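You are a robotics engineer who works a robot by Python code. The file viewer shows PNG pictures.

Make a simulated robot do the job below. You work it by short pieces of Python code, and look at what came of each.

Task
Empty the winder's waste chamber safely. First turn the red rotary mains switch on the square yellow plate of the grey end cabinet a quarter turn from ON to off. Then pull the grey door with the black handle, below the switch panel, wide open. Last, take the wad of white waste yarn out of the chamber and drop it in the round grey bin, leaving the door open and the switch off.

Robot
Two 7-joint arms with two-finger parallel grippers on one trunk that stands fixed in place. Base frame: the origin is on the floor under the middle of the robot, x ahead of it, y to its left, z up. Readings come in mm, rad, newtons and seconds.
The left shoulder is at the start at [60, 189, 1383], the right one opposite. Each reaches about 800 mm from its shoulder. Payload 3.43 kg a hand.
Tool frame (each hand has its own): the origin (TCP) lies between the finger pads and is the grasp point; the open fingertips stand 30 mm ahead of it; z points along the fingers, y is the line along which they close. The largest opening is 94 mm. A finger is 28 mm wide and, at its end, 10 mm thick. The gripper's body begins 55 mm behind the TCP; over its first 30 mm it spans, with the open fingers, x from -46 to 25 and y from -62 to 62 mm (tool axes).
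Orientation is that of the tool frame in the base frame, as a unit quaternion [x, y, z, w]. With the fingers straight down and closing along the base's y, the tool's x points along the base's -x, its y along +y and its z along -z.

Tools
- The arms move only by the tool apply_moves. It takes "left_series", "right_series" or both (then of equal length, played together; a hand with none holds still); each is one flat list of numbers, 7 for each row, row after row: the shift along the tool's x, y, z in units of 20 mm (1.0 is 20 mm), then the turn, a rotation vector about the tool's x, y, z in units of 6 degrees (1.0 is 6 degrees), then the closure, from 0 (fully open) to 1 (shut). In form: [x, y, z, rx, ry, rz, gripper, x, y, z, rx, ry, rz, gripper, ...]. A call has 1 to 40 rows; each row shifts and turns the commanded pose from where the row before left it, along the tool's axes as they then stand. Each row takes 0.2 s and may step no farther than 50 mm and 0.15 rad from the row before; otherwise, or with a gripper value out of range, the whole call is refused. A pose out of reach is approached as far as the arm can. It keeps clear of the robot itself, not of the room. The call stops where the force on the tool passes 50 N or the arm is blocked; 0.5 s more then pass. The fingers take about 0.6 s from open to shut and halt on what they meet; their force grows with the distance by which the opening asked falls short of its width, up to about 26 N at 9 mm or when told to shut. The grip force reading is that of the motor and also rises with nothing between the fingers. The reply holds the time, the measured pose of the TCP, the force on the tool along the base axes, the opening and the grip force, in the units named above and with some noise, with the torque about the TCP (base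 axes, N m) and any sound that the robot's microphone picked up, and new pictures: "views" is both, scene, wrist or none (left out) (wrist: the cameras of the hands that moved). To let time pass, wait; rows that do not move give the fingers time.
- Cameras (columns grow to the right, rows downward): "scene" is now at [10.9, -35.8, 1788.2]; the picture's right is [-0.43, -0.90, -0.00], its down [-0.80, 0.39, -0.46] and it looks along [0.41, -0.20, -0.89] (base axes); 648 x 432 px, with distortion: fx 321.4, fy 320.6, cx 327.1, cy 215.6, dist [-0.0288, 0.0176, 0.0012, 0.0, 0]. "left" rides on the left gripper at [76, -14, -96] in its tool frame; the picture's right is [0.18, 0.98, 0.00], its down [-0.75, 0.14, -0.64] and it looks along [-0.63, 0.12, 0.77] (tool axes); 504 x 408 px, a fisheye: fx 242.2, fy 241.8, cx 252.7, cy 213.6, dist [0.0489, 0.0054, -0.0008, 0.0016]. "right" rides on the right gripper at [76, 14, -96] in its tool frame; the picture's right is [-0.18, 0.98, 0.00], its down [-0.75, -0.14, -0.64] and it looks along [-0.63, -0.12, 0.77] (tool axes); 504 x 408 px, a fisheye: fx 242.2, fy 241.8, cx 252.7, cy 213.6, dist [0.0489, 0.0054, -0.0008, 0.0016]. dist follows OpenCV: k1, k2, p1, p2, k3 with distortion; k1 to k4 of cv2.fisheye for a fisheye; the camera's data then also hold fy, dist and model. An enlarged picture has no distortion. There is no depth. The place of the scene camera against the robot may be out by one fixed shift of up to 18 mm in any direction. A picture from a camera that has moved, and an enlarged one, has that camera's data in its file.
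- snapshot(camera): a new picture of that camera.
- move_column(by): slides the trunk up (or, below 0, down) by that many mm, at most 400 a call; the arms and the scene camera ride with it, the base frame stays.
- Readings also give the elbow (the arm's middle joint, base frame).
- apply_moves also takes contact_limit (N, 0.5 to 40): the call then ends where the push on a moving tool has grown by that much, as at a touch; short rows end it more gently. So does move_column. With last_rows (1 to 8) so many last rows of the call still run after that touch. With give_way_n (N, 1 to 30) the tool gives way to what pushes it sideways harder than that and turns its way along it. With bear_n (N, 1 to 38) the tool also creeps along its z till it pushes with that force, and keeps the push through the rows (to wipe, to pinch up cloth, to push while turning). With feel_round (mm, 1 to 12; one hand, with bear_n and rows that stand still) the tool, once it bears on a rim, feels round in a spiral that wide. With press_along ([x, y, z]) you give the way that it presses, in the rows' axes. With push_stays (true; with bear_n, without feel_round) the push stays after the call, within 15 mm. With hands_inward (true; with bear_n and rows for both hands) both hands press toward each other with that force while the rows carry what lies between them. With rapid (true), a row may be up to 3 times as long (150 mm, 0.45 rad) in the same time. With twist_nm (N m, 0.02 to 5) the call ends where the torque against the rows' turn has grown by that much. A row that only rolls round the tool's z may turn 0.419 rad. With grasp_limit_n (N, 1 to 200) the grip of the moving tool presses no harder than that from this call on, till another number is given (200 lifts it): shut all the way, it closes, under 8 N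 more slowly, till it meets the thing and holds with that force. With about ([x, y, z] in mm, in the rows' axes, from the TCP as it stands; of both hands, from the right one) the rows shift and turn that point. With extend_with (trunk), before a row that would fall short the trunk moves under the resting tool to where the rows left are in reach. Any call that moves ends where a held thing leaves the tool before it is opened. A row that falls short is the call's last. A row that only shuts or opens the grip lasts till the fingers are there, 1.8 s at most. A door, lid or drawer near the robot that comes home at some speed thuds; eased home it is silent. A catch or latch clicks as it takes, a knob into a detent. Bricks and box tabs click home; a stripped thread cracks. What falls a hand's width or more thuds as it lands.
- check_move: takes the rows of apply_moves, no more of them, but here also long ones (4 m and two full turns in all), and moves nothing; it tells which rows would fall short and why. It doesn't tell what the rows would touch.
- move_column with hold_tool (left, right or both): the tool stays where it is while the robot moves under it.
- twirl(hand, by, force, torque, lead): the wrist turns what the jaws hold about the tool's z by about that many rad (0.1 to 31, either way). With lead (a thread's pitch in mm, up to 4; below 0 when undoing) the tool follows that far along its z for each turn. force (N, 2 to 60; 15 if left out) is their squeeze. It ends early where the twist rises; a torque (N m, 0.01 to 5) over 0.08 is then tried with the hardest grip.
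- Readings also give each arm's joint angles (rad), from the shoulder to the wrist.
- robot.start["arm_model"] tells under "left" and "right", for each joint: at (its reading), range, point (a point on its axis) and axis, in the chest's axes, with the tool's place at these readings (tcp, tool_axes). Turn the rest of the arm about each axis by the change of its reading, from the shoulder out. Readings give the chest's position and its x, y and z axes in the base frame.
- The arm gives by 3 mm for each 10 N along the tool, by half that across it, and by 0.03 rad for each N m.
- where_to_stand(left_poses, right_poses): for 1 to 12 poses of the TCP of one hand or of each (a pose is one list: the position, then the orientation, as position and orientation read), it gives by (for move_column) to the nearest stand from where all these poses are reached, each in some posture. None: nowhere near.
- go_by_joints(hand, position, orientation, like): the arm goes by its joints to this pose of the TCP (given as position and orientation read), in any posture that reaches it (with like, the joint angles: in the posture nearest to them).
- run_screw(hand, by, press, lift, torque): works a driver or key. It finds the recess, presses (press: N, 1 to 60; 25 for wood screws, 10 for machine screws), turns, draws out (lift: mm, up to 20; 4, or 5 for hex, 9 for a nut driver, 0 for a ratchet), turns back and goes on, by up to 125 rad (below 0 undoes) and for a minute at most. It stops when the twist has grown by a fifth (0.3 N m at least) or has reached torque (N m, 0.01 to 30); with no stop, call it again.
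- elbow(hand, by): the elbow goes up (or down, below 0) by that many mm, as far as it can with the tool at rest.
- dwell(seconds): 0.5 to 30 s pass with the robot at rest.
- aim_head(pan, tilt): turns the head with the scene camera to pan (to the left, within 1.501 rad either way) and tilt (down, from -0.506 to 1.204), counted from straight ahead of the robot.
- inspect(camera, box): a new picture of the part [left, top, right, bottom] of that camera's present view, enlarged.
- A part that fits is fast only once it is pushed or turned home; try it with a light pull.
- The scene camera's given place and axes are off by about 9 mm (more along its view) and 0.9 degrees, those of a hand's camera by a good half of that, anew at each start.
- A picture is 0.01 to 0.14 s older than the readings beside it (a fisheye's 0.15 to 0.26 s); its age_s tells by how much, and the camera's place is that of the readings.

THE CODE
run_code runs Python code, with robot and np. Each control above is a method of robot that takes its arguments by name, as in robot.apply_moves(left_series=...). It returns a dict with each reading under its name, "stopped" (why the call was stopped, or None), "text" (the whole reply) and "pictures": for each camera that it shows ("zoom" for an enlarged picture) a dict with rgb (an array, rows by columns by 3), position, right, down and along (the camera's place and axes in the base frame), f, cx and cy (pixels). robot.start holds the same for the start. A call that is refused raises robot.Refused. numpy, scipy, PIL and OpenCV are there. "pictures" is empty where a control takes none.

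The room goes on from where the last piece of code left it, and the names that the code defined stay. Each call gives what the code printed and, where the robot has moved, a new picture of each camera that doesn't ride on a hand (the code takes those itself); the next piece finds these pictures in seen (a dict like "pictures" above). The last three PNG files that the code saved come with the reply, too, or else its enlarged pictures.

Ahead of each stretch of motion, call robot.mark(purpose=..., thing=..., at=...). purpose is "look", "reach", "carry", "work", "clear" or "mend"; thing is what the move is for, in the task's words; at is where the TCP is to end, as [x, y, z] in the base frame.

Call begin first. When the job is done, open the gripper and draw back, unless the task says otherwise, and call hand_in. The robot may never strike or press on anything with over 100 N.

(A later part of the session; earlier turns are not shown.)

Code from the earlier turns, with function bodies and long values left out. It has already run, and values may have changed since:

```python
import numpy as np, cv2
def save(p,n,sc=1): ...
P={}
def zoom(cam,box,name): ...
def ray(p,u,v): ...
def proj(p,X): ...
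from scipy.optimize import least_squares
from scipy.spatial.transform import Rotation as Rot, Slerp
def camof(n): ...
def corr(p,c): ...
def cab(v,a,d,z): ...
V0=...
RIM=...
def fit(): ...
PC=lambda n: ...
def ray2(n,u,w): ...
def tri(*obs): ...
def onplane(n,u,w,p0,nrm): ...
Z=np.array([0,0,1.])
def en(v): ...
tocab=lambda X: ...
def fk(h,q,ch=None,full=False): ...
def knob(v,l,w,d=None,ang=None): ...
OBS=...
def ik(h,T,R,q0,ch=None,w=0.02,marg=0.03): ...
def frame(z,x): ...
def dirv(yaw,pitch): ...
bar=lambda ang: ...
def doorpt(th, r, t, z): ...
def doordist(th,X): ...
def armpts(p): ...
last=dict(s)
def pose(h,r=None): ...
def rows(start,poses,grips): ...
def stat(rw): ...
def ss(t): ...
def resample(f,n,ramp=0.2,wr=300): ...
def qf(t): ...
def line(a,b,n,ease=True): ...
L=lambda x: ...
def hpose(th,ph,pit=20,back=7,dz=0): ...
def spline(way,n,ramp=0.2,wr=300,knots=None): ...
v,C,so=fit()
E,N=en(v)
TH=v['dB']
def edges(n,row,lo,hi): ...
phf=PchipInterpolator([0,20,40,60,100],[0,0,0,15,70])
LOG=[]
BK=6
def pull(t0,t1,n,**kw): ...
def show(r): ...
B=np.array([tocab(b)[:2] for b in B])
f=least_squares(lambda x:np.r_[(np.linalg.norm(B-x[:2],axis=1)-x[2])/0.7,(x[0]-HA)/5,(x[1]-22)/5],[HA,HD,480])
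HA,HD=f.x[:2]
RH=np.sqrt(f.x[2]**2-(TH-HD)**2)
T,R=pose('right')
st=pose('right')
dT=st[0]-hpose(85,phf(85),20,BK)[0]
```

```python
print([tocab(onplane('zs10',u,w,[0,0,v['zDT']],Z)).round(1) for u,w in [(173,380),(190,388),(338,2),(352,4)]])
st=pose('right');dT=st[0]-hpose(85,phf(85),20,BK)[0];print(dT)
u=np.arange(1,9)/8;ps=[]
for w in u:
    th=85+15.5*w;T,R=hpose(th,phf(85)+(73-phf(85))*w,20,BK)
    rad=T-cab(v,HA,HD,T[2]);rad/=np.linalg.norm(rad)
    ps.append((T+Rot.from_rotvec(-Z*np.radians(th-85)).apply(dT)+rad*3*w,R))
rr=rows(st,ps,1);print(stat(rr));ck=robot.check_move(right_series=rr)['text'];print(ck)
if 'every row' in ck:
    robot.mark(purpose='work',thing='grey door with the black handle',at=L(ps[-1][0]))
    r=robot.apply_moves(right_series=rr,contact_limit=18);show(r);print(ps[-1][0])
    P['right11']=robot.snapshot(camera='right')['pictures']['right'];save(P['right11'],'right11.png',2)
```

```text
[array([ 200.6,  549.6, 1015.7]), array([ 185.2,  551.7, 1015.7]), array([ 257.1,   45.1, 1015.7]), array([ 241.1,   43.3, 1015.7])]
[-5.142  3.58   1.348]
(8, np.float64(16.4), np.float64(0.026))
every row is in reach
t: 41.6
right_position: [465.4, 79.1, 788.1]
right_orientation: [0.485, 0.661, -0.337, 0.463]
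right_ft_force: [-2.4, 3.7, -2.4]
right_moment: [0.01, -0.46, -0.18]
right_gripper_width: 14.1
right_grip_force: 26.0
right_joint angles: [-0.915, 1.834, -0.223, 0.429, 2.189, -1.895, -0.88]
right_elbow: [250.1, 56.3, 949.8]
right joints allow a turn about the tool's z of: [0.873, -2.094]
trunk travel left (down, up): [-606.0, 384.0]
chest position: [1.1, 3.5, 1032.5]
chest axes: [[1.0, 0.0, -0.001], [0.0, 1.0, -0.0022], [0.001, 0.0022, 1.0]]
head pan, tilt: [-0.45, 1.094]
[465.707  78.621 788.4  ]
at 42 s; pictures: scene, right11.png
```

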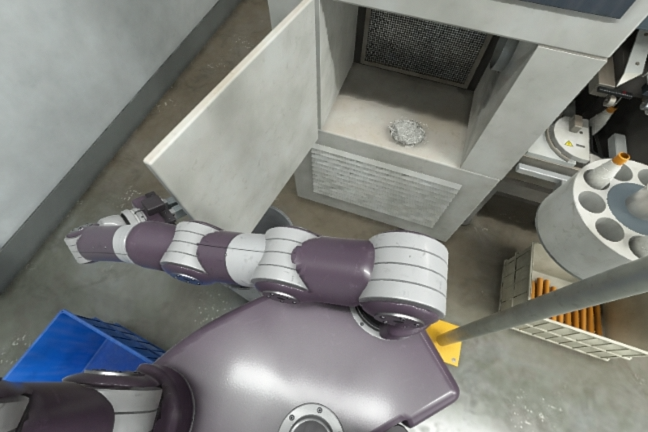

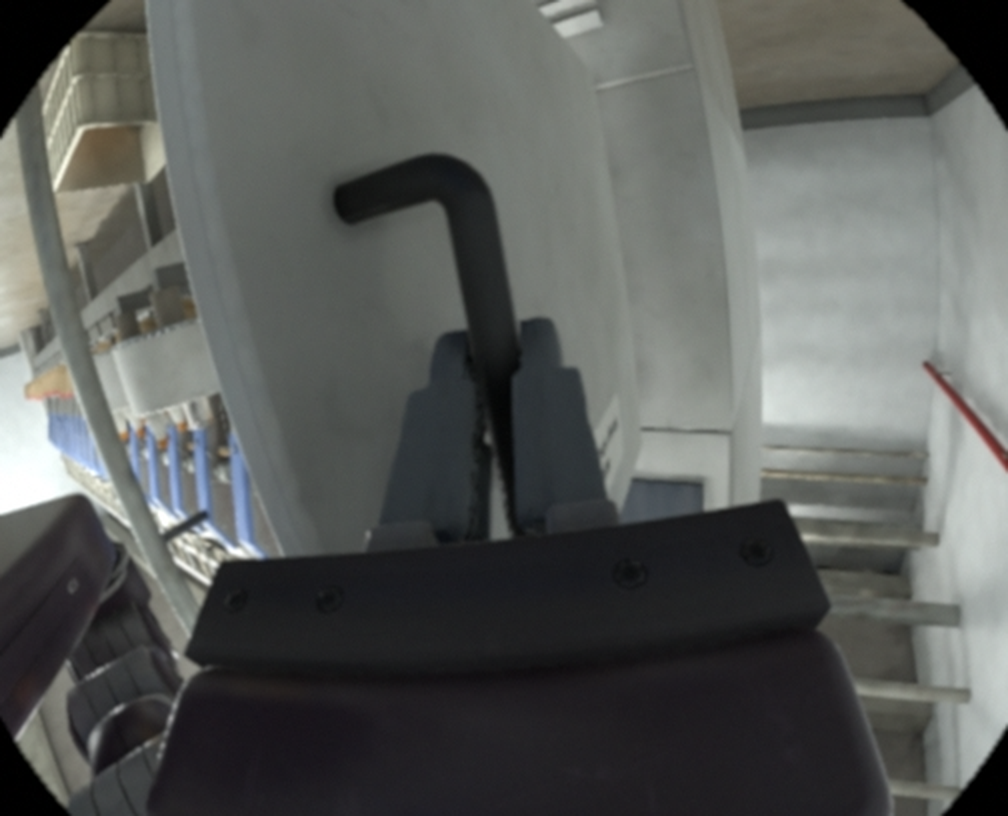

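```python
P['s5']=seen['scene']
zoom('scene',[110,110,260,240],'zs11')
P['left1']=robot.snapshot(camera='left')['pictures']['left'];save(P['left1'],'left1.png',2)
f0=cab(v,0,0,0)
print('opening BL',tocab(onplane('zs10',365,264,f0,N)),'BR',tocab(onplane('zs8',355,365,f0,N)),'TR',tocab(onplane('zs8',524,98,f0,N)))
zf=tocab(onplane('zs8',355,365,f0,N))[2]
print('back',tocab(onplane('zs8',125,139,[0,0,zf],Z)),tocab(onplane('zs8',385,198,[0,0,zf],Z)))
for h in (20,30,40):
    print(h,[tocab(onplane('zs9',u,w,[0,0,zf+h],Z))[:2].round() for u,w in [(186,200),(457,240),(330,122),(310,318),(322,220)]])
```

```text
zs11 (436, 648, 3) {'position': array([  11.3,  -30.6, 1439. ]), 'right': array([-0.435, -0.9  ,  0.002]), 'down': array([-0.801,  0.386, -0.458]), 'along': array([ 0.412, -0.201, -0.889]), 'f': 1063.5, 'cx': 798.4, 'cy': 355.1, 'age_s': 0.028}
opening BL [245.56   -0.    551.948] BR [-254.467    0.     555.028] TR [-251.341   -0.     999.962]
back [ 236.015 -379.322  555.028] [-251.472 -386.925  555.028]
20 [array([  7., -59.]), array([-112.,  -77.]), array([ -44., -126.]), array([-60., -13.]), array([-53., -68.])]
30 [array([  7., -50.]), array([-111.,  -68.]), array([ -43., -116.]), array([-60.,  -4.]), array([-52., -59.])]
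40 [array([  6., -41.]), array([-110.,  -58.]), array([ -43., -106.]), array([-59.,   5.]), array([-52., -50.])]
at 42 s; pictures: zs11.png, left1.png
```

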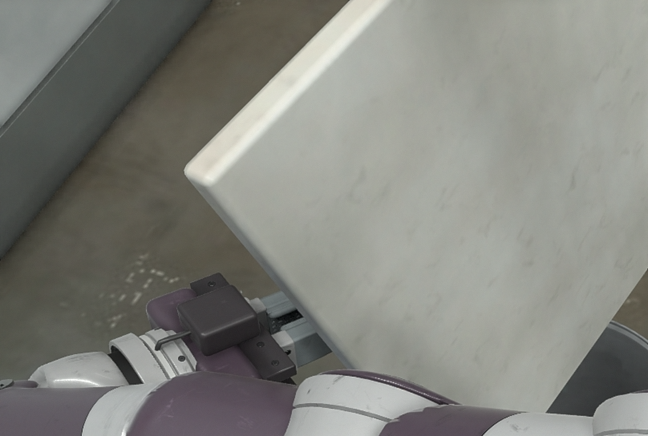

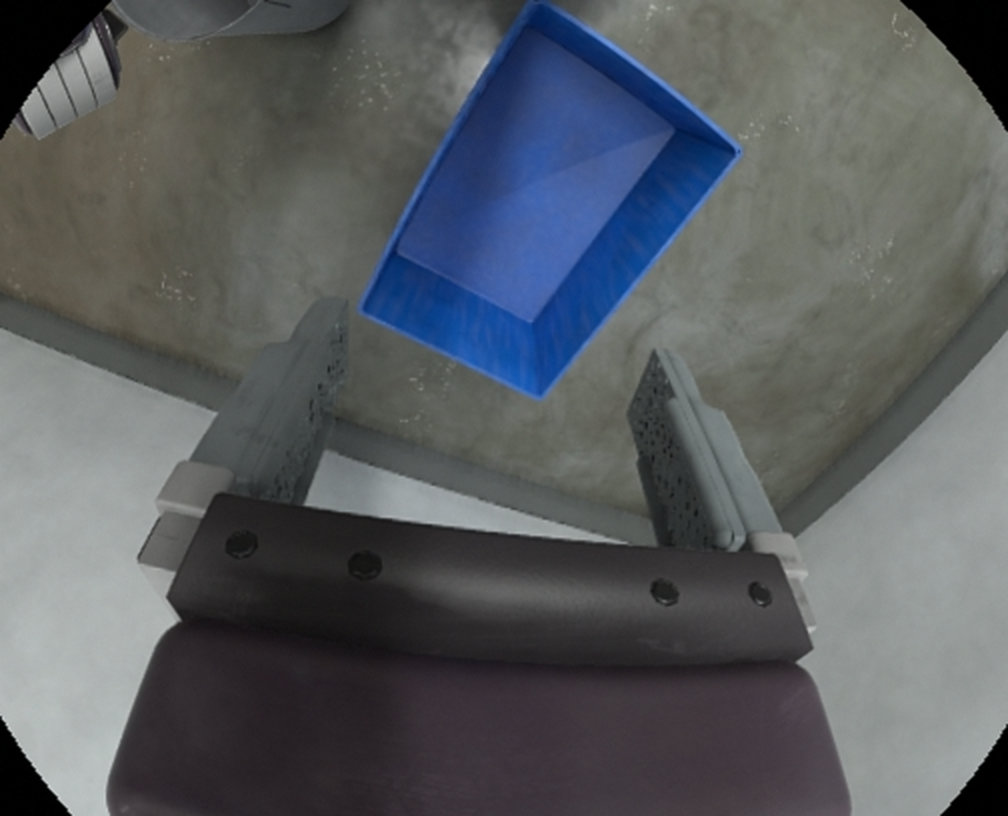

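```python
co=[onplane('zs11',u,w,[0,0,v['zDT']],Z) for u,w in [(184,172),(210,186)]];print(co,doorpt(100.5,HA-v['aDR'],v['dD'],0),doorpt(100.5,HA-v['aDR'],0,0))
def grippts(w):
    p=[]
    for sg in (1,-1):
        for z in np.linspace(-55,30,10):
            t=10 if z>12 else 17
            p+=[(x,sg*y,z) for x in (-14,14) for y in (w/2,w/2+t)]
    p+=[(x,y,z) for x in (-25,25) for y in np.linspace(-62,62,9) for z in (-55,-85,-110)]
    p+=[(-46,y,z) for y in (-25,0,25) for z in (-55,-100)]
    p+=[(76+x,14+y,-100+z) for x in (-22,22) for y in (-22,22) for z in (-20,20)]
    return np.array(p,float)
def hp_(x,y,z,yaw,pit): return np.array([x,y,z],float),frame(dirv(yaw,pit),-Z)
st=pose('right');yaw0=np.degrees(np.arctan2(st[1][1,2],st[1][0,2]));print(yaw0)
barp=st[0]+7*st[1][:,2]
w1=st[0]-50*dirv(yaw0,0)
way=[st,hp_(w1[0],w1[1],786,yaw0,40),hp_(412,160,780,-62,58),hp_(325,110,780,-50,65),hp_(315,-60,785,-62,65),hp_(375,-300,820,-85,62),hp_(440,-500,880,-92,58)]
ps=spline(way,34,0.15)
def sim(ps,ws,ch=None,th=100.3,pr=True):
    q=np.array(last['right_joint angles']);ch=last['chest position'] if ch is None else ch
    for (T,R),w in zip(ps,ws):
        q,e=ik('right',T,R,q,ch,marg=0.0);p=fk('right',q,ch,True)[2];G=T+grippts(w)@R.T
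        print(T.round(),q.round(2),round(e,1),'arm',doordist(th,armpts(p)).min().round(),'grip',doordist(th,G).min().round(),'bar',(np.linalg.norm((G-barp)[:,:2],axis=1).min()-7).round())
    return q
ws=np.r_[[30]*8,np.linspace(30,94,26)]
sim(ps,ws)
rr=rows(st,[st]+ps,1-np.r_[30,ws]/94);print(stat(rr),robot.check_move(right_series=rr)['text'])
```

```text
[array([ 408.921,   81.503, 1015.702]), array([ 395.365,   72.063, 1015.702])] [411.11   82.314   0.   ] [395.742  71.739   0.   ]
-72.31830748205225
[465.  81. 788.] [-0.91  1.78 -0.2   0.51  2.21 -1.86 -0.84] 0.0 arm 108.0 grip 10.0 bar 8.0
[465.  85. 788.] [-0.91  1.79 -0.21  0.48  2.23 -1.86 -0.85] 0.0 arm 108.0 grip 12.0 bar 7.0
[463.  93. 788.] [-0.91  1.81 -0.23  0.43  2.27 -1.87 -0.87] 0.0 arm 110.0 grip 15.0 bar 6.0
[460. 104. 787.] [-0.92  1.78 -0.24  0.45  2.33 -1.83 -0.86] 0.0 arm 111.0 grip 19.0 bar 6.0
[455. 117. 787.] [-0.93  1.69 -0.23  0.58  2.41 -1.74 -0.81] 0.0 arm 114.0 grip 22.0 bar 12.0
[448. 130. 786.] [-0.93  1.58 -0.2   0.73  2.49 -1.61 -0.78] 0.0 arm 117.0 grip 26.0 bar 25.0
[440. 142. 784.] [-0.94  1.48 -0.18  0.86  2.54 -1.47 -0.77] 0.0 arm 123.0 grip 30.0 bar 39.0
[429. 153. 782.] [-0.95  1.38 -0.15  1.    2.58 -1.33 -0.78] 0.0 arm 131.0 grip 36.0 bar 54.0
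[414. 160. 780.] [-0.97  1.28 -0.11  1.15  2.6  -1.18 -0.79] 0.0 arm 140.0 grip 43.0 bar 68.0
[390. 155. 780.] [-0.99  1.15 -0.06  1.33  2.6  -1.02 -0.77] 0.0 arm 141.0 grip 46.0 bar 77.0
[363. 143. 780.] [-1.02  1.04 -0.01  1.5   2.57 -0.89 -0.74] 0.0 arm 139.0 grip 51.0 bar 86.0
[337. 127. 780.] [-1.04  0.94  0.04  1.66  2.52 -0.77 -0.69] 0.0 arm 138.0 grip 54.0 bar 98.0
[323.  97. 780.] [-1.03  0.85  0.1   1.8   2.45 -0.67 -0.63] 0.0 arm 128.0 grip 41.0 bar 101.0
[319.  62. 781.] [-0.99  0.78  0.15  1.9   2.38 -0.6  -0.54] 0.0 arm 115.0 grip 34.0 bar 96.0
[317.  28. 782.] [-0.94  0.72  0.19  1.98  2.29 -0.55 -0.45] 0.0 arm 109.0 grip 27.0 bar 93.0
[316.  -5. 783.] [-0.87  0.66  0.25  2.05  2.2  -0.51 -0.36] 0.0 arm 112.0 grip 45.0 bar 102.0
[315. -39. 784.] [-0.8   0.6   0.31  2.1   2.1  -0.48 -0.27] 0.0 arm 123.0 grip 61.0 bar 118.0
[315. -72. 786.] [-0.72  0.55  0.37  2.14  1.98 -0.46 -0.18] 0.0 arm 135.0 grip 75.0 bar 132.0
[ 318. -104.  788.] [-0.62  0.5   0.42  2.16  1.89 -0.46 -0.13] 0.0 arm 146.0 grip 88.0 bar 143.0
[ 324. -136.  792.] [-0.51  0.47  0.45  2.18  1.83 -0.46 -0.12] 0.0 arm 154.0 grip 98.0 bar 157.0
[ 332. -166.  796.] [-0.4   0.45  0.45  2.18  1.79 -0.46 -0.13] 0.0 arm 159.0 grip 106.0 bar 164.0
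[ 341. -196.  800.] [-0.29  0.45  0.43  2.18  1.77 -0.47 -0.18] 0.0 arm 163.0 grip 112.0 bar 169.0
[ 351. -226.  806.] [-0.17  0.46  0.4   2.17  1.78 -0.48 -0.24] 0.0 arm 167.0 grip 114.0 bar 180.0
[ 362. -257.  812.] [-0.07  0.47  0.36  2.16  1.79 -0.49 -0.33] 0.0 arm 171.0 grip 117.0 bar 198.0
[ 372. -289.  818.] [ 0.03  0.5   0.31  2.13  1.82 -0.5  -0.43] 0.0 arm 177.0 grip 123.0 bar 222.0
[ 382. -323.  825.] [ 0.13  0.52  0.27  2.1   1.85 -0.5  -0.54] 0.0 arm 184.0 grip 130.0 bar 250.0
[ 391. -356.  833.] [ 0.22  0.55  0.22  2.06  1.89 -0.52 -0.66] 0.0 arm 192.0 grip 137.0 bar 280.0
[ 402. -388.  842.] [ 0.3   0.59  0.16  2.    1.95 -0.53 -0.79] 0.0 arm 199.0 grip 145.0 bar 311.0
[ 413. -421.  852.] [ 0.36  0.63  0.11  1.94  2.02 -0.55 -0.93] 0.0 arm 206.0 grip 152.0 bar 342.0
[ 422. -449.  862.] [ 0.42  0.66  0.07  1.87  2.09 -0.57 -1.05] 0.0 arm 213.0 grip 159.0 bar 370.0
[ 430. -472.  870.] [ 0.45  0.7   0.04  1.81  2.14 -0.6  -1.14] 0.0 arm 218.0 grip 164.0 bar 392.0
[ 436. -487.  875.] [ 0.48  0.72  0.01  1.77  2.17 -0.61 -1.21] 0.0 arm 222.0 grip 168.0 bar 408.0
[ 439. -497.  879.] [ 0.49  0.74  0.    1.74  2.19 -0.62 -1.25] 0.0 arm 225.0 grip 170.0 bar 417.0
[ 440. -500.  880.] [ 0.5   0.75 -0.    1.73  2.2  -0.63 -1.26] 0.0 arm 226.0 grip 171.0 bar 420.0
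(35, np.float64(35.7), np.float64(0.11)) every row is in reach
at 42 s; pictures: scene
```

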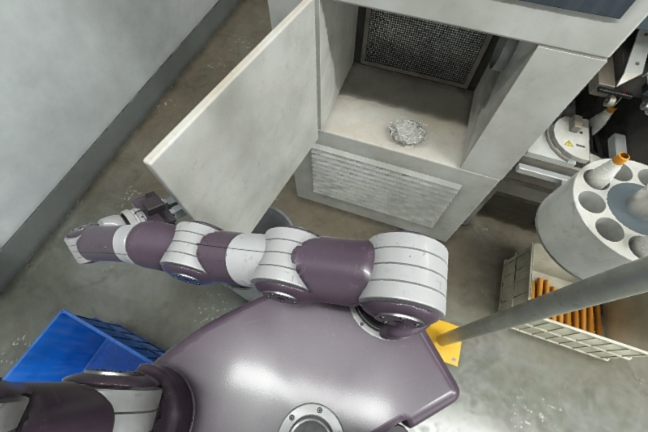

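```python
ZF=554
def gframe(tn,te,roll):
    z=-tn*N-te*E-np.sqrt(1-tn*tn-te*te)*Z
    return frame(z,E)@Rot.from_rotvec([0,0,np.radians(roll)]).as_matrix()
def grasp(Wc,R,w=94,clr=4):
    tips=np.array([(x,y,30) for x in (-12,12) for y in (-w/2-9,w/2+9)])@R.T
    h=ZF+clr-tips[:,2].min();k=max(0,(h-Wc[2])/-R[2,2]);return Wc-k*R[:,2],k
Wc=cab(v,-52,-57,ZF+33);Wa=np.stack([55*E,38*N,33*Z]);print(Wc)
out=[]
for tn in (0.38,0.42,0.46):
  for te in (0,0.25,0.33,0.42):
    for roll in (-15,0,15):
        R=gframe(tn,te,roll);T,k=grasp(Wc,R)
        best=None
        for H in (800,860):
            for q0 in ([0.7,1.4,-0.2,0.6,2.7,-1.1,-1.4],[0.7,1.4,-0.2,0.6,0,0.9,1.6]):
                q,e=ik('right',T,R,q0,[1,0,H])
                if best is None or e<best[0]-0.05:best=(e,H,q)
        print(tn,te,roll,'k',round(k,1),'width',round(2*np.linalg.norm(Wa@R[:,1]),1),'y',(np.array([E,N,Z])@R[:,1]).round(2),round(best[0],1),best[1],best[2].round(2))
```

```text
[ 555.081 -627.947  587.   ]
0.38 0 -15 k 22.1 width 77.5 y [ 0.26 -0.89  0.37] 0.0 800 [ 0.72  1.31 -0.13  0.78 -0.03  0.79  1.39]
0.38 0 0 k 21.7 width 74.6 y [ 0.   -0.92  0.38] 0.0 800 [ 0.72  1.31 -0.13  0.78 -0.03  0.79  1.66]
0.38 0 15 k 22.1 width 77.5 y [-0.26 -0.89  0.37] 0.0 800 [ 0.72  1.31 -0.13  0.78 -0.03  0.79  1.92]
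0.38 0.25 -15 k 21.9 width 77.6 y [ 0.25 -0.91  0.32] 0.0 800 [ 0.62  1.38 -0.15  0.69  2.74 -0.9  -1.41]
0.38 0.25 0 k 25.2 width 74.5 y [-0.   -0.92  0.39] 0.0 800 [ 0.62  1.36 -0.14  0.7   2.74 -0.89 -1.15]
0.38 0.25 15 k 26.6 width 76.8 y [-0.25 -0.86  0.44] 0.0 800 [ 0.62  1.35 -0.13  0.71  2.73 -0.89 -0.88]
0.38 0.33 -15 k 22.1 width 77.6 y [ 0.24 -0.92  0.31] 0.0 800 [ 0.59  1.43 -0.16  0.63  2.64 -0.96 -1.33]
0.38 0.33 0 k 26.7 width 74.5 y [ 0.   -0.92  0.4 ] 0.0 800 [ 0.59  1.4  -0.15  0.66  2.63 -0.95 -1.06]
0.38 0.33 15 k 29.3 width 76.4 y [-0.24 -0.85  0.47] 0.0 800 [ 0.59  1.38 -0.13  0.67  2.63 -0.95 -0.8 ]
0.38 0.42 -15 k 22.5 width 77.4 y [ 0.23 -0.92  0.31] 0.0 800 [ 0.56  1.51 -0.18  0.53  2.54 -1.05 -1.26]
0.38 0.42 0 k 28.8 width 74.3 y [ 0.   -0.91  0.42] 0.0 800 [ 0.55  1.46 -0.16  0.58  2.53 -1.04 -0.98]
0.38 0.42 15 k 32.8 width 75.9 y [-0.23 -0.83  0.5 ] 0.0 800 [ 0.55  1.44 -0.15  0.6   2.53 -1.03 -0.71]
0.42 0 -15 k 24.5 width 77.2 y [ 0.26 -0.88  0.41] 0.0 800 [ 0.72  1.24 -0.09  0.89 -0.04  0.67  1.4 ]
0.42 0 0 k 24.0 width 74.3 y [ 0.   -0.91  0.42] 0.0 800 [ 0.72  1.24 -0.09  0.88 -0.04  0.67  1.67]
0.42 0 15 k 24.5 width 77.2 y [-0.26 -0.88  0.41] 0.0 800 [ 0.72  1.24 -0.08  0.89 -0.04  0.67  1.93]
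0.42 0.25 -15 k 24.4 width 77.4 y [ 0.25 -0.9   0.36] 0.0 800 [ 0.62  1.29 -0.1   0.81  2.68 -0.79 -1.34]
0.42 0.25 0 k 27.7 width 74.2 y [-0.   -0.9   0.43] 0.0 800 [ 0.62  1.28 -0.08  0.82  2.68 -0.79 -1.07]
0.42 0.25 15 k 28.8 width 76.5 y [-0.25 -0.84  0.48] 0.0 800 [ 0.62  1.27 -0.07  0.81  2.68 -0.79 -0.81]
0.42 0.33 -15 k 24.8 width 77.3 y [ 0.24 -0.9   0.35] 0.0 800 [ 0.59  1.33 -0.1   0.77  2.57 -0.85 -1.24]
0.42 0.33 0 k 29.4 width 74.1 y [ 0.   -0.9   0.44] 0.0 800 [ 0.58  1.3  -0.08  0.78  2.57 -0.85 -0.97]
0.42 0.33 15 k 31.6 width 76.1 y [-0.24 -0.83  0.51] 0.0 800 [ 0.58  1.28 -0.06  0.78  2.57 -0.84 -0.7 ]
0.42 0.42 -15 k 25.5 width 77.1 y [ 0.23 -0.91  0.35] 0.0 800 [ 0.55  1.38 -0.11  0.7   2.46 -0.93 -1.14]
0.42 0.42 0 k 31.7 width 74.0 y [ 0.   -0.89  0.46] 0.0 800 [ 0.55  1.34 -0.09  0.72  2.45 -0.93 -0.87]
0.42 0.42 15 k 35.4 width 75.5 y [-0.23 -0.81  0.54] 0.0 800 [ 0.54  1.32 -0.06  0.72  2.45 -0.93 -0.6 ]
0.46 0 -15 k 27.0 width 76.9 y [ 0.26 -0.86  0.44] 0.0 800 [ 0.72  1.18 -0.05  0.97 -0.06  0.57  1.42]
0.46 0 0 k 26.4 width 74.0 y [ 0.   -0.89  0.46] 0.0 800 [ 0.72  1.18 -0.05  0.97 -0.06  0.57  1.68]
0.46 0 15 k 27.0 width 76.9 y [-0.26 -0.86  0.44] 0.0 800 [ 0.72  1.17 -0.05  0.97 -0.06  0.57  1.94]
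0.46 0.25 -15 k 27.1 width 77.1 y [ 0.25 -0.88  0.4 ] 0.0 800 [ 0.61  1.22 -0.05  0.9   2.61 -0.69 -1.25]
0.46 0.25 0 k 30.3 width 73.9 y [-0.   -0.88  0.48] 0.0 800 [ 0.61  1.2  -0.03  0.9   2.61 -0.69 -0.98]
0.46 0.25 15 k 31.1 width 76.1 y [-0.25 -0.82  0.52] 0.0 800 [ 0.61  1.19 -0.    0.89  2.61 -0.69 -0.72]
0.46 0.33 -15 k 27.6 width 77.0 y [ 0.24 -0.89  0.4 ] 0.0 800 [ 0.58  1.25 -0.04  0.86  2.49 -0.76 -1.13]
0.46 0.33 0 k 32.1 width 73.7 y [ 0.   -0.87  0.49] 0.0 800 [ 0.58  1.22 -0.02  0.86  2.49 -0.76 -0.86]
0.46 0.33 15 k 34.1 width 75.7 y [-0.24 -0.8   0.55] 0.0 800 [ 0.58  1.2   0.02  0.85  2.49 -0.76 -0.6 ]
0.46 0.42 -15 k 28.6 width 76.8 y [ 0.23 -0.89  0.4 ] 0.0 800 [ 0.54  1.29 -0.04  0.8   2.38 -0.84 -1.02]
0.46 0.42 0 k 34.8 width 73.6 y [-0.   -0.86  0.51] 0.0 800 [ 0.54  1.25  0.    0.8   2.37 -0.84 -0.75]
0.46 0.42 15 k 38.0 width 75.1 y [-0.23 -0.78  0.58] 0.0 800 [ 0.54  1.22  0.03  0.79  2.37 -0.85 -0.49]
at 42 s; pictures: none, as the robot has not moved
```

```python
Rg=gframe(0.35,0.27,-10)
st=pose('right');end=(cab(v,-20,115,930),Rg)
def rolled(p,a):return p[0],p[1]@Rot.from_rotvec([0,0,np.radians(a)]).as_matrix()
print(np.degrees(Rot.from_matrix(hp_(0,0,0,-82.6,64)[1].T@Rg).as_rotvec()))
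w0=st[0]-22*dirv(yaw0,0);w1=st[0]-50*dirv(yaw0,0)
way=[st,hp_(w0[0],w0[1],787,yaw0,30),hp_(w1[0],w1[1],786,yaw0,41),hp_(405,168,782,-62,58),hp_(305,112,782,-52,66),hp_(292,-55,795,-60,67),rolled(hp_(360,-295,855,-78,65),22),end]
ps=spline(way,34,0.15);ws=np.r_[[30]*15,np.linspace(30,94,19)]
sim(ps,ws)
print(min(((T+grippts(w)@R.T)@N+v['D']).min() for (T,R),w in zip(ps,ws)))
rr=rows(st,[st]+ps,1-np.r_[30,ws]/94);print(stat(rr),robot.check_move(right_series=rr)['text'])
```

```text
[-0.086 -0.224 45.331]
[465.  80. 788.] [-0.91  1.76 -0.2   0.54  2.21 -1.85 -0.83] 0.0 arm 108.0 grip 10.0 bar 8.0
[464.  85. 788.] [-0.91  1.74 -0.19  0.57  2.24 -1.82 -0.82] 0.0 arm 109.0 grip 11.0 bar 8.0
[461.  92. 787.] [-0.92  1.7  -0.19  0.61  2.29 -1.78 -0.8 ] 0.0 arm 111.0 grip 13.0 bar 8.0
[458. 103. 787.] [-0.92  1.65 -0.19  0.65  2.36 -1.73 -0.79] 0.0 arm 112.0 grip 16.0 bar 8.0
[454. 117. 786.] [-0.92  1.61 -0.19  0.67  2.43 -1.67 -0.79] 0.0 arm 113.0 grip 21.0 bar 13.0
[446. 134. 786.] [-0.93  1.53 -0.18  0.77  2.51 -1.56 -0.78] 0.0 arm 118.0 grip 27.0 bar 29.0
[435. 150. 784.] [-0.95  1.44 -0.15  0.89  2.56 -1.43 -0.78] 0.0 arm 128.0 grip 34.0 bar 49.0
[419. 164. 782.] [-0.97  1.34 -0.12  1.02  2.6  -1.29 -0.78] 0.0 arm 140.0 grip 46.0 bar 68.0
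[395. 167. 782.] [-1.    1.21 -0.07  1.21  2.62 -1.12 -0.77] 0.0 arm 152.0 grip 55.0 bar 83.0
[364. 156. 782.] [-1.03  1.08 -0.01  1.41  2.61 -0.97 -0.74] 0.0 arm 151.0 grip 62.0 bar 94.0
[333. 141. 782.] [-1.06  0.96  0.05  1.58  2.58 -0.83 -0.69] 0.0 arm 151.0 grip 67.0 bar 110.0
[306. 115. 782.] [-1.08  0.85  0.11  1.75  2.53 -0.71 -0.63] 0.0 arm 151.0 grip 67.0 bar 125.0
[299.  77. 783.] [-1.04  0.76  0.17  1.88  2.46 -0.61 -0.56] 0.0 arm 136.0 grip 60.0 bar 118.0
[296.  38. 786.] [-0.99  0.67  0.23  1.99  2.36 -0.54 -0.47] 0.0 arm 129.0 grip 47.0 bar 113.0
[293.  -0. 789.] [-0.92  0.59  0.29  2.08  2.25 -0.49 -0.37] 0.0 arm 132.0 grip 61.0 bar 121.0
[292. -38. 793.] [-0.84  0.51  0.37  2.15  2.11 -0.45 -0.27] 0.0 arm 144.0 grip 82.0 bar 138.0
[293. -75. 798.] [-0.75  0.41  0.46  2.19  1.98 -0.43 -0.17] 0.0 arm 160.0 grip 98.0 bar 155.0
[ 296. -108.  803.] [-0.64  0.34  0.53  2.21  1.87 -0.42 -0.1 ] 0.0 arm 172.0 grip 111.0 bar 166.0
[ 303. -139.  810.] [-0.52  0.28  0.56  2.23  1.81 -0.42 -0.08] 0.0 arm 181.0 grip 121.0 bar 178.0
[ 311. -167.  817.] [-0.4   0.25  0.56  2.24  1.78 -0.42 -0.08] 0.0 arm 187.0 grip 128.0 bar 182.0
[ 320. -194.  824.] [-0.29  0.24  0.54  2.24  1.77 -0.43 -0.1 ] 0.0 arm 191.0 grip 127.0 bar 182.0
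[ 330. -220.  832.] [-0.18  0.24  0.51  2.24  1.79 -0.43 -0.14] 0.0 arm 194.0 grip 125.0 bar 188.0
[ 341. -246.  840.] [-0.08  0.25  0.46  2.22  1.82 -0.43 -0.19] 0.0 arm 197.0 grip 124.0 bar 200.0
[ 352. -273.  848.] [ 0.02  0.27  0.41  2.21  1.87 -0.44 -0.26] 0.0 arm 201.0 grip 124.0 bar 218.0
[ 363. -302.  857.] [ 0.12  0.3   0.35  2.18  1.93 -0.44 -0.35] 0.0 arm 206.0 grip 126.0 bar 243.0
[ 375. -331.  867.] [ 0.2   0.34  0.29  2.14  2.01 -0.45 -0.45] 0.0 arm 212.0 grip 128.0 bar 271.0
[ 388. -360.  877.] [ 0.28  0.38  0.23  2.09  2.1  -0.47 -0.55] 0.0 arm 218.0 grip 131.0 bar 295.0
[ 402. -389.  888.] [ 0.34  0.42  0.17  2.02  2.2  -0.49 -0.66] 0.0 arm 223.0 grip 133.0 bar 321.0
[ 417. -416.  900.] [ 0.4   0.47  0.12  1.94  2.3  -0.52 -0.76] 0.0 arm 229.0 grip 135.0 bar 349.0
[ 430. -441.  911.] [ 0.44  0.52  0.08  1.85  2.38 -0.56 -0.83] 0.0 arm 233.0 grip 136.0 bar 375.0
[ 441. -460.  919.] [ 0.47  0.56  0.05  1.78  2.44 -0.6  -0.88] 0.0 arm 236.0 grip 137.0 bar 396.0
[ 449. -473.  925.] [ 0.49  0.6   0.03  1.73  2.48 -0.63 -0.91] 0.0 arm 238.0 grip 138.0 bar 412.0
[ 454. -481.  929.] [ 0.5   0.62  0.01  1.69  2.5  -0.64 -0.93] 0.0 arm 239.0 grip 138.0 bar 421.0
[ 456. -484.  930.] [ 0.5   0.62  0.01  1.68  2.51 -0.65 -0.94] 0.0 arm 240.0 grip 139.0 bar 424.0
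50.322805588650226
(35, np.float64(39.3), np.float64(0.117)) every row is in reach
at 42 s; pictures: scene
```

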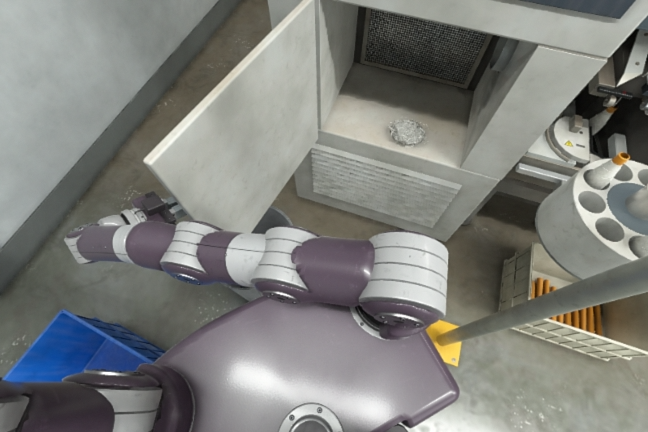

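```python
ps=spline(way[:4],8,0.2);rr=rows(st,[st]+ps,1-30/94);print(stat(rr))
robot.mark(purpose='clear',thing='black handle of the grey door',at=L(ps[-1][0]))
r=robot.apply_moves(right_series=rr);show(r)
P['right12']=robot.snapshot(camera='right')['pictures']['right'];save(P['right12'],'right12.png',2)
```

```text
(9, np.float64(19.2), np.float64(0.113))
t: 45.2
right_position: [405.4, 164.7, 783.2]
right_orientation: [0.49, 0.828, -0.144, 0.232]
right_ft_force: [-0.1, -0.1, -0.4]
right_moment: [0.02, -0.01, -0.01]
right_gripper_width: 29.9
right_grip_force: 0.0
right_joint angles: [-0.986, 1.258, -0.079, 1.122, 2.625, -1.182, -0.801]
right_elbow: [230.8, 69.3, 1112.1]
right joints allow a turn about the tool's z of: [3.665, -2.094]
trunk travel left (down, up): [-605.0, 385.0]
chest position: [0.3, 2.4, 1036.4]
chest axes: [[1.0, 0.0, -0.0008], [0.0, 1.0, -0.002], [0.0008, 0.002, 1.0]]
head pan, tilt: [-0.45, 1.094]
at 45 s; pictures: scene, right12.png
```

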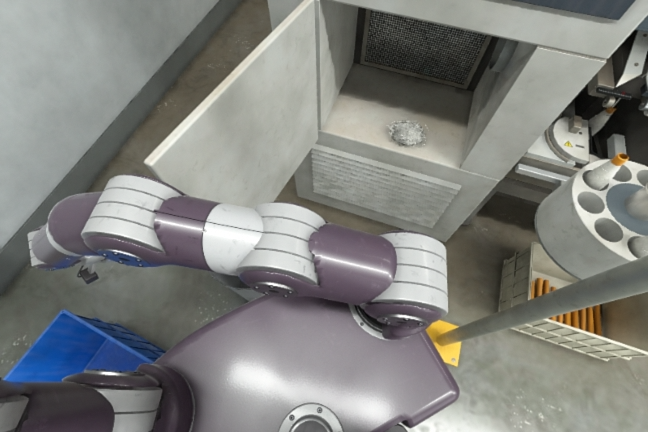

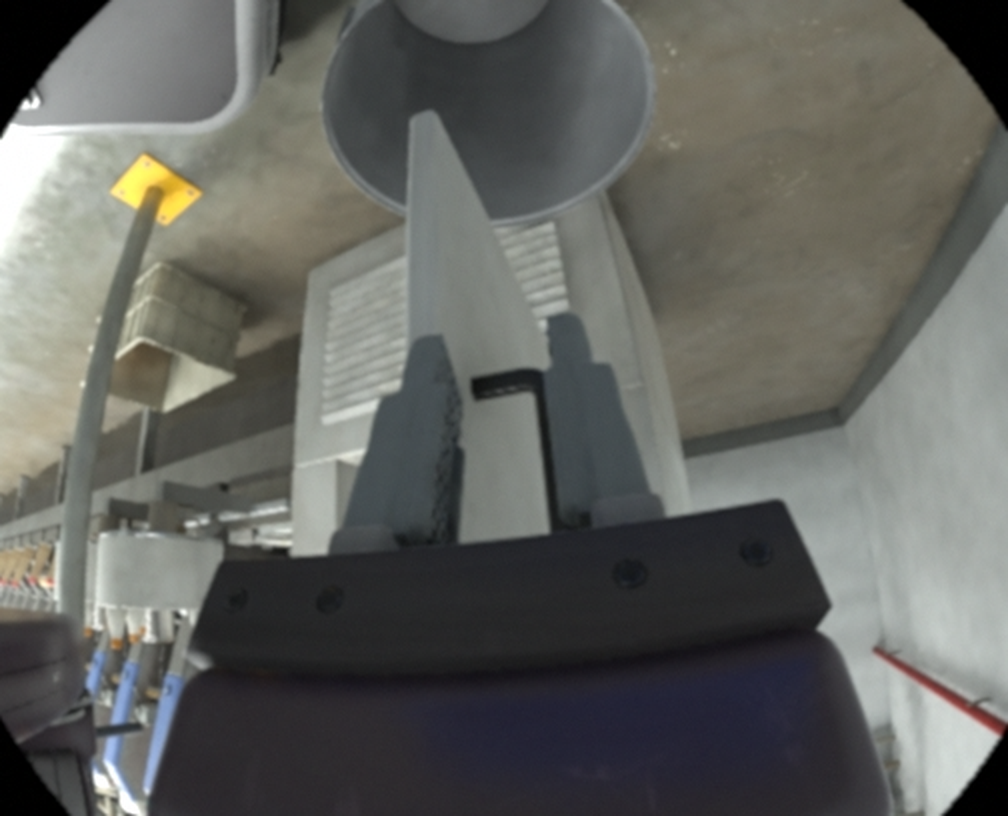

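```python
P['right13']=robot.snapshot(camera='right')['pictures']['right']
st=pose('right');ps=spline([st]+way[4:],26,0.15);ws=np.r_[[30]*9,np.linspace(30,94,17)]
rr=rows(st,ps,1-ws/94);print(stat(rr),min(doordist(100.3,T+grippts(w)@R.T).min() for (T,R),w in zip(ps,ws)))
ck=robot.check_move(right_series=rr)['text'];print(ck)
if 'every row' in ck:
    robot.mark(purpose='reach',thing='wad of white waste yarn',at=L(grasp(Wc,Rg)[0]))
    r=robot.apply_moves(right_series=rr);show(r)
    P['right14']=robot.snapshot(camera='right')['pictures']['right'];save(P['right14'],'right14.png',2)
    u,w=proj(PC('right14'),Wc)[0];print(u,w)
    zoom('right',[int(u-45),max(0,int(w-45)),int(u+45),int(w+45)],'zr12')
```

```text
(26, np.float64(40.2), np.float64(0.094)) 47.28375580339979
every row is in reach
t: 51.4
right_position: [453.6, -486.5, 928.4]
right_orientation: [0.876, 0.427, -0.072, 0.213]
right_ft_force: [0.8, 0.0, -0.3]
right_moment: [0.02, 0.02, 0.01]
right_gripper_width: 94.0
right_grip_force: 0.1
right_joint angles: [0.497, 0.663, -0.084, 1.749, 2.499, -0.635, -0.913]
right_elbow: [245.7, -290.3, 1275.7]
right joints allow a turn about the tool's z of: [3.84, -2.094]
trunk travel left (down, up): [-605.0, 385.0]
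chest position: [1.2, 0.1, 1034.9]
chest axes: [[1.0, 0.0, -0.001], [0.0, 1.0, 0.0], [0.001, 0.0, 1.0]]
head pan, tilt: [-0.45, 1.094]
272.8529869502859 44.666677066575204
zr12 (504, 504, 3) {'position': array([ 507.7, -396.5,  996. ]), 'right': array([ 0.65 , -0.668,  0.362]), 'down': array([-0.616, -0.185,  0.766]), 'along': array([-0.444, -0.721, -0.532]), 'f': 823.3, 'cx': 163.5, 'cy': 963.6, 'age_s': 0.221}
at 51 s; pictures: scene, right14.png, zr12.png
```

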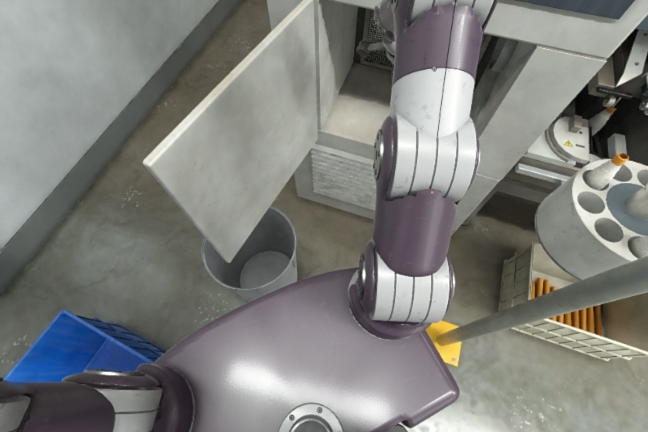

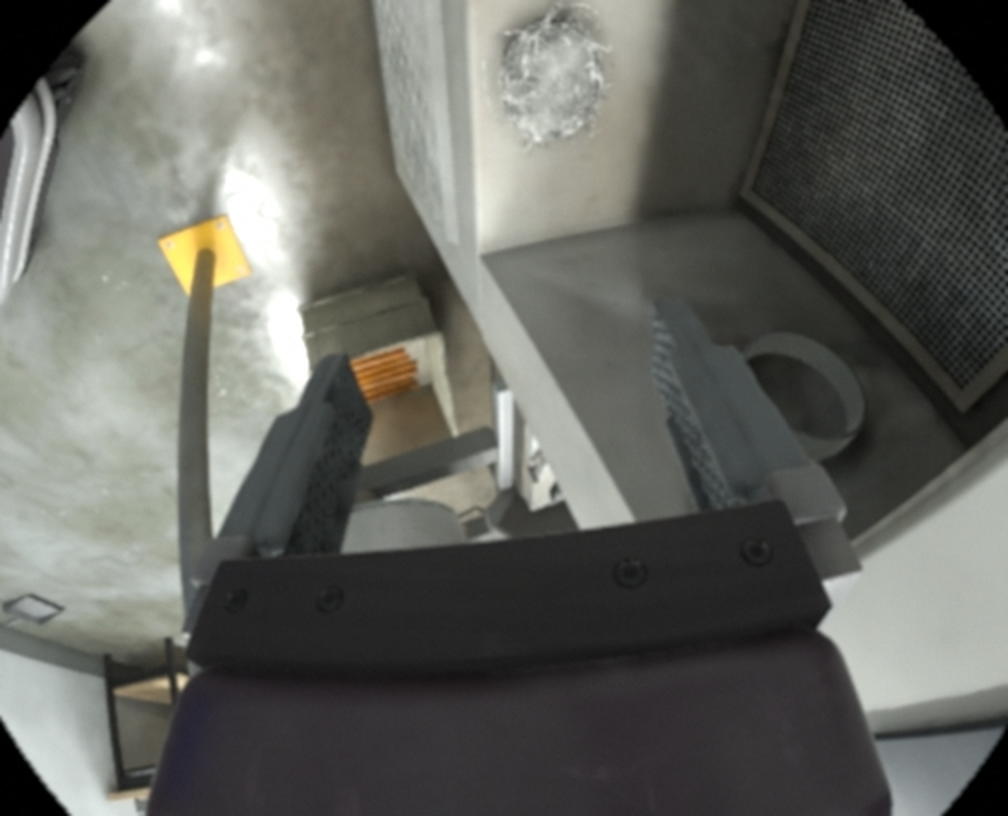

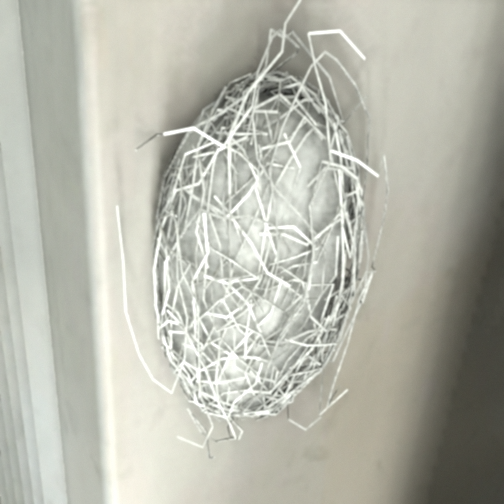

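```python
P['s6']=seen['scene']
zoom('scene',[180,190,320,310],'zs12')
r=robot.move_column(by=-230);show(r)
P['right15']=robot.snapshot(camera='right')['pictures']['right'];save(P['right15'],'right15.png',2)
u,w=proj(PC('right15'),Wc)[0];print(u,w)
zoom('right',[int(u-70),max(0,int(w-70)),int(u+70),int(w+70)],'zr13')
```

```text
zs12 (436, 648, 3) {'position': array([  11.4,  -33.8, 1441.1]), 'right': array([-0.435, -0.9  ,  0.   ]), 'down': array([-0.801,  0.387, -0.457]), 'along': array([ 0.411, -0.199, -0.889]), 'f': 1158.5, 'cx': 603.5, 'cy': 93.3, 'age_s': 0.032}
t: 54.7
right_position: [454.8, -483.9, 699.4]
right_orientation: [0.876, 0.427, -0.072, 0.214]
right_ft_force: [-1.2, 0.0, -0.6]
right_moment: [0.01, -0.05, 0.0]
right_gripper_width: 94.0
right_grip_force: 0.1
right_joint angles: [0.496, 0.66, -0.091, 1.754, 2.505, -0.641, -0.918]
right_elbow: [246.6, -288.7, 1044.0]
trunk travel left (down, up): [-375.0, 615.0]
chest position: [0.1, -0.0, 802.2]
chest axes: [[1.0, 0.0, -0.001], [0.0, 1.0, 0.0], [0.001, 0.0, 1.0]]
head pan, tilt: [-0.45, 1.094]
357.1386672657354 105.95483054764948
zr13 (504, 504, 3) {'position': array([ 507. , -396.3,  767.1]), 'right': array([ 0.651, -0.666,  0.364]), 'down': array([-0.616, -0.184,  0.766]), 'along': array([-0.443, -0.723, -0.53 ]), 'f': 556.7, 'cx': -77.5, 'cy': 593.9, 'age_s': 0.222}
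at 55 s; pictures: scene, zs12.png, right15.png, zr13.png
```

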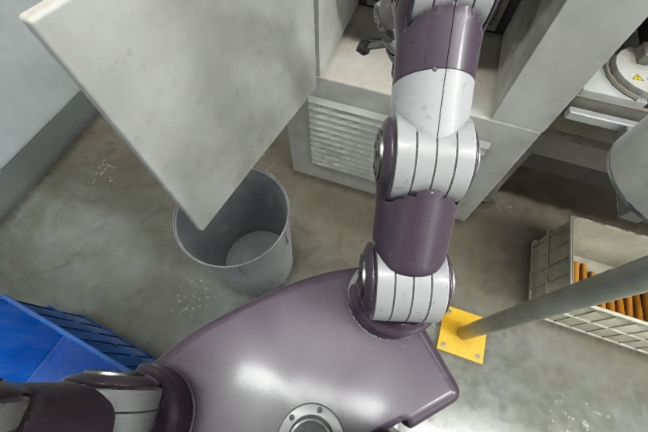

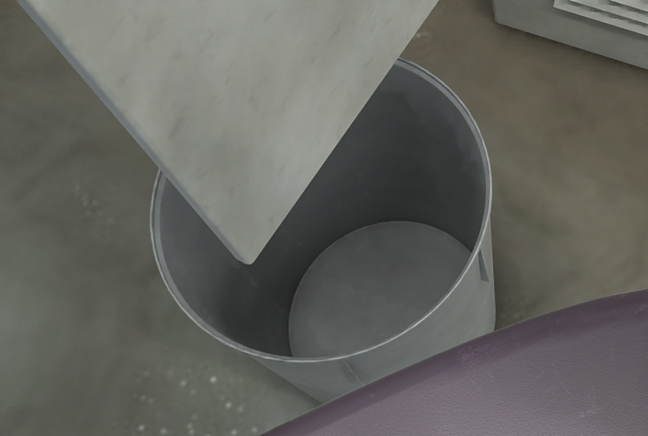

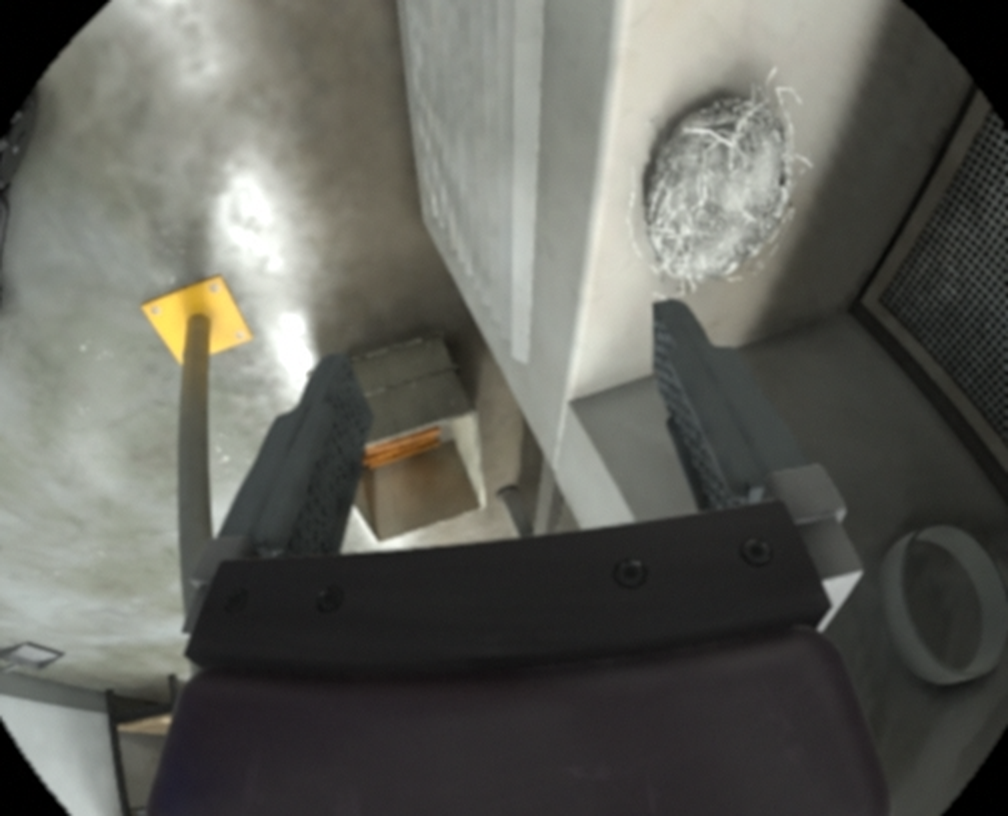

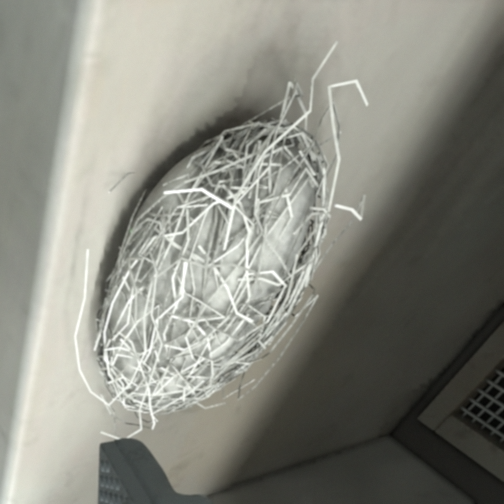

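```python
P['s7']=seen['scene']
SIL={'zs9':[(186,200),(457,240),(320,121),(320,319),(215,150),(410,155),(425,290),(215,277)],
'zr12':[(275,72),(335,120),(362,220),(340,325),(290,400),(235,418),(180,385),(157,290),(170,180),(212,105)],
'zr13':[(272,120),(318,150),(327,215),(298,300),(240,372),(160,412),(110,390),(99,335),(122,245),(165,175),(220,135)]}
def fitwad(names):
    RS=[ray2(n,u,w) for n in names for u,w in SIL[n]]
    def res(x):
        c=x[:3];Rw=Rot.from_rotvec([0,0,x[6]]).as_matrix();r=[]
        for o,d in RS:
            o2=Rw.T@(o-c)/x[3:6];d2=Rw.T@d/x[3:6];d2/=np.linalg.norm(d2)
            p=o2-(o2@d2)*d2;r.append((np.linalg.norm(p)-1)*40)
        return r
    f=least_squares(res,np.r_[Wc,55,38,33,0.8]);print(f.x,tocab(f.x[:3]),np.degrees(f.x[6]),np.round(f.fun,1));return f.x
W=fitwad(['zs9','zr12','zr13'])
X,e=tri(('right14',482/2,256/2),('right15',569/2,402/2),('zs8',355,365));print(tocab(X),e)
X,e=tri(('right14',738/2,208/2),('right15',850/2,311/2),('zs8',385,198));print(tocab(X),e)
for ob in [[('zr12',118,207),('zr13',87,250),('zs9',227,319)],[('zr12',364,59),('zr13',367,104),('zs9',205,115)],[('zr12',164,134),('zr13',165,192),('zs9',189,254)]]:
    X,e=tri(*ob);print(tocab(X),e,tocab(tri(*ob[:2])[0]))
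```

```text
[ 565.832 -635.284  573.826   60.231   47.662   33.63     0.785] [-49.593 -69.791 573.826] 44.996360021420486 [-1.7  1.5 -0.6  0.5 -2.3  0.3  0.3  0.8  1.4  0.1  0.8 -1.  -1.3 -1.5
  0.7 -0.3  0.8  1.1  0.2  0.5  0.7  0.7  0.1  0.4  0.4 -1.4 -1.4  0.2
 -0.5]
[-255.004   -4.256  548.4  ] [1.8, 0.9, 1.4]
[-251.197 -397.48   549.8  ] [1.8, 2.4, 3.0]
[-24.701  -7.286 566.6  ] [1.8, 0.8, 1.3] [-22.012  -4.459 572.   ]
[  13.071 -109.06   578.   ] [1.8, 1.4, 2.2] [  15.195 -105.243  582.6  ]
[ -0.526 -20.876 585.   ] [1.7, 1.0, 1.5] [  1.739 -17.908 589.8  ]
at 55 s; pictures: none, as the robot has not moved
```

```python
V0.update({k:float(x) for k,x in v.items()})
V0.update(aOR=-254,zF=550,dBk=-395)
OBS.append((lambda v:cab(v,v['aOR'],0,v['zF']),[('right14',482/2,256/2),('right15',569/2,402/2),('zs8',355,365)]))
OBS.append((lambda v:cab(v,v['aOR'],v['dBk'],v['zF']),[('right14',738/2,208/2),('zr13',390,435),('zs8',385,198)]))
def addtie(name,ob):
    X=tri(*ob)[0]
    for i in range(3):V0[name+'xyz'[i]]=float(X[i])
    OBS.append((lambda v:np.array([v[name+c] for c in 'xyz']),ob))
addtie('t1',[('zr12',118,207),('zr13',87,250),('zs9',227,319)])
addtie('t2',[('zr12',364,59),('zr13',367,104),('zs9',205,115)])
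addtie('t3',[('zr12',164,134),('zr13',165,192),('zs9',189,254)])
addtie('t4',[('zr12',310,34),('zr13',331,87),('zs9',174,146)])
addtie('t5',[('zr12',378,176),('zr13',360,218),('zs9',279,97)])
RIM.append(('zs12',[(150,220),(492,185),(310,362),(200,325),(430,312),(450,88)]))
RIM.append(('right13',[(323/2,100/2),(656/2,85/2),(510/2,225/2),(365/2,190/2),(620/2,175/2)]))
RIM.append(('s7',[(172.5,224),(290,205),(225,267.5)]))
vold,Cold=v,C
v,C,so=fit();E,N=en(v)
W=fitwad(['zs9','zr12','zr13']);W2=fitwad(['zr12','zr13'])
zoom('right',[315,40,405,150],'zr14');save(P['zr14'],'zr14.png',2)
```

```text
{'th': (0.787, 0.003), 'D': (781.8, 1.5), 'aDL': (259.0, 3.3), 'aDR': (-269.7, 3.0), 'zDT': (1015.8, 1.6), 'zDB': (532.8, 4.0), 'dD': (19.9, 1.7), 'aLL': (126.3, 2.8), 'aLR': (-134.5, 2.6), 'zLT': (959.8, 1.8), 'zLB': (891.3, 1.6), 'aH': (-223.0, 2.7), 'zHT': (855.4, 2.9), 'zHB': (714.8, 4.3), 'aCL': (377.1, 4.7), 'aCR': (-389.4, 5.3), 'aPL': (254.0, 2.6), 'aPR': (175.9, 2.6), 'zPT': (1288.2, 1.5), 'zPB': (1210.7, 1.4), 'dP': (10.4, 2.3), 'aML': (140.3, 2.8), 'zML': (1343.8, 1.6), 'aSL': (70.2, 3.0), 'dL': (7.5, 2.4), 'bx': (485.4, 1.8), 'by': (4.7, 1.6), 'bz': (413.6, 2.7), 'br': (160.2, 0.8), 'dK': (49.3, 2.2), 'kL1': (29.6, 1.0), 'kL2': (26.2, 0.7), 'kW': (11.7, 0.6), 'kA': (0.8, 0.0), 'kS1': (11.6, 0.9), 'kS2': (29.4, 1.0), 'dB': (61.1, 5.2), 'zb1': (800.6, 6.6), 'zb2': (788.1, 12.8), 'zb3': (742.4, 1.8), 'zb4': (820.6, 2.0), 'zb5': (815.1, 6.1), 'zb6': (794.2, 9.7), 'aOR': (-252.9, 3.9), 'zF': (551.8, 2.7), 'dBk': (-391.2, 3.9), 't1x': (539.1, 1.3), 't1y': (-571.9, 2.7), 't1z': (570.9, 3.9), 't2x': (636.6, 2.1), 't2y': (-616.5, 3.0), 't2z': (581.9, 3.5), 't3x': (565.6, 1.5), 't3y': (-564.4, 2.6), 't3z': (589.0, 3.6), 't4x': (623.2, 2.0), 't4y': (-591.3, 2.8), 't4z': (586.2, 3.4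), 't5x': (616.8, 1.8), 't5y': (-639.2, 3.0), 't5z': (601.8, 3.0)}
{'s': array([-0.006,  0.006, -0.003, 17.237,  2.712,  4.668]), 'l': array([-0.009,  0.001,  0.003, -1.309, -0.12 , -3.646]), 'r': array([-0.009,  0.009, -0.001, -0.337, -3.881, -3.741])} 26.65534937074594
[ 565.691 -634.746  575.847   59.886   47.687   32.697    0.801] [-50.326 -66.908 575.847] 45.885542798436205 [-0.7  0.7  0.1  0.3 -1.   0.2 -0.4  1.2  0.6 -0.4  0.7 -0.7 -0.6 -0.6
  1.1 -0.6  0.   0.2  0.2  0.2  0.3  0.2 -0.2  0.3  0.4 -1.1 -1.   0.6
 -0.3]
[ 565.685 -633.716  576.999   59.858   47.379   32.098    0.782] [-49.6   -66.177 576.999] 44.80855005714609 [ 0.3 -0.7  0.9 -0.2 -0.2 -0.5  1.  -0.6  0.1  0.  -0.1 -0.3 -0.1  0.2
 -0.2  0.2  0.4 -0.8 -0.4  1.  -0.2]
zr14 (504, 504, 3) {'position': array([ 507. , -396.3,  767.1]), 'right': array([ 0.651, -0.666,  0.364]), 'down': array([-0.616, -0.184,  0.766]), 'along': array([-0.443, -0.723, -0.53 ]), 'f': 719.5, 'cx': -151.3, 'cy': 700.7, 'age_s': 0.222}
at 55 s; pictures: zr14.png
```

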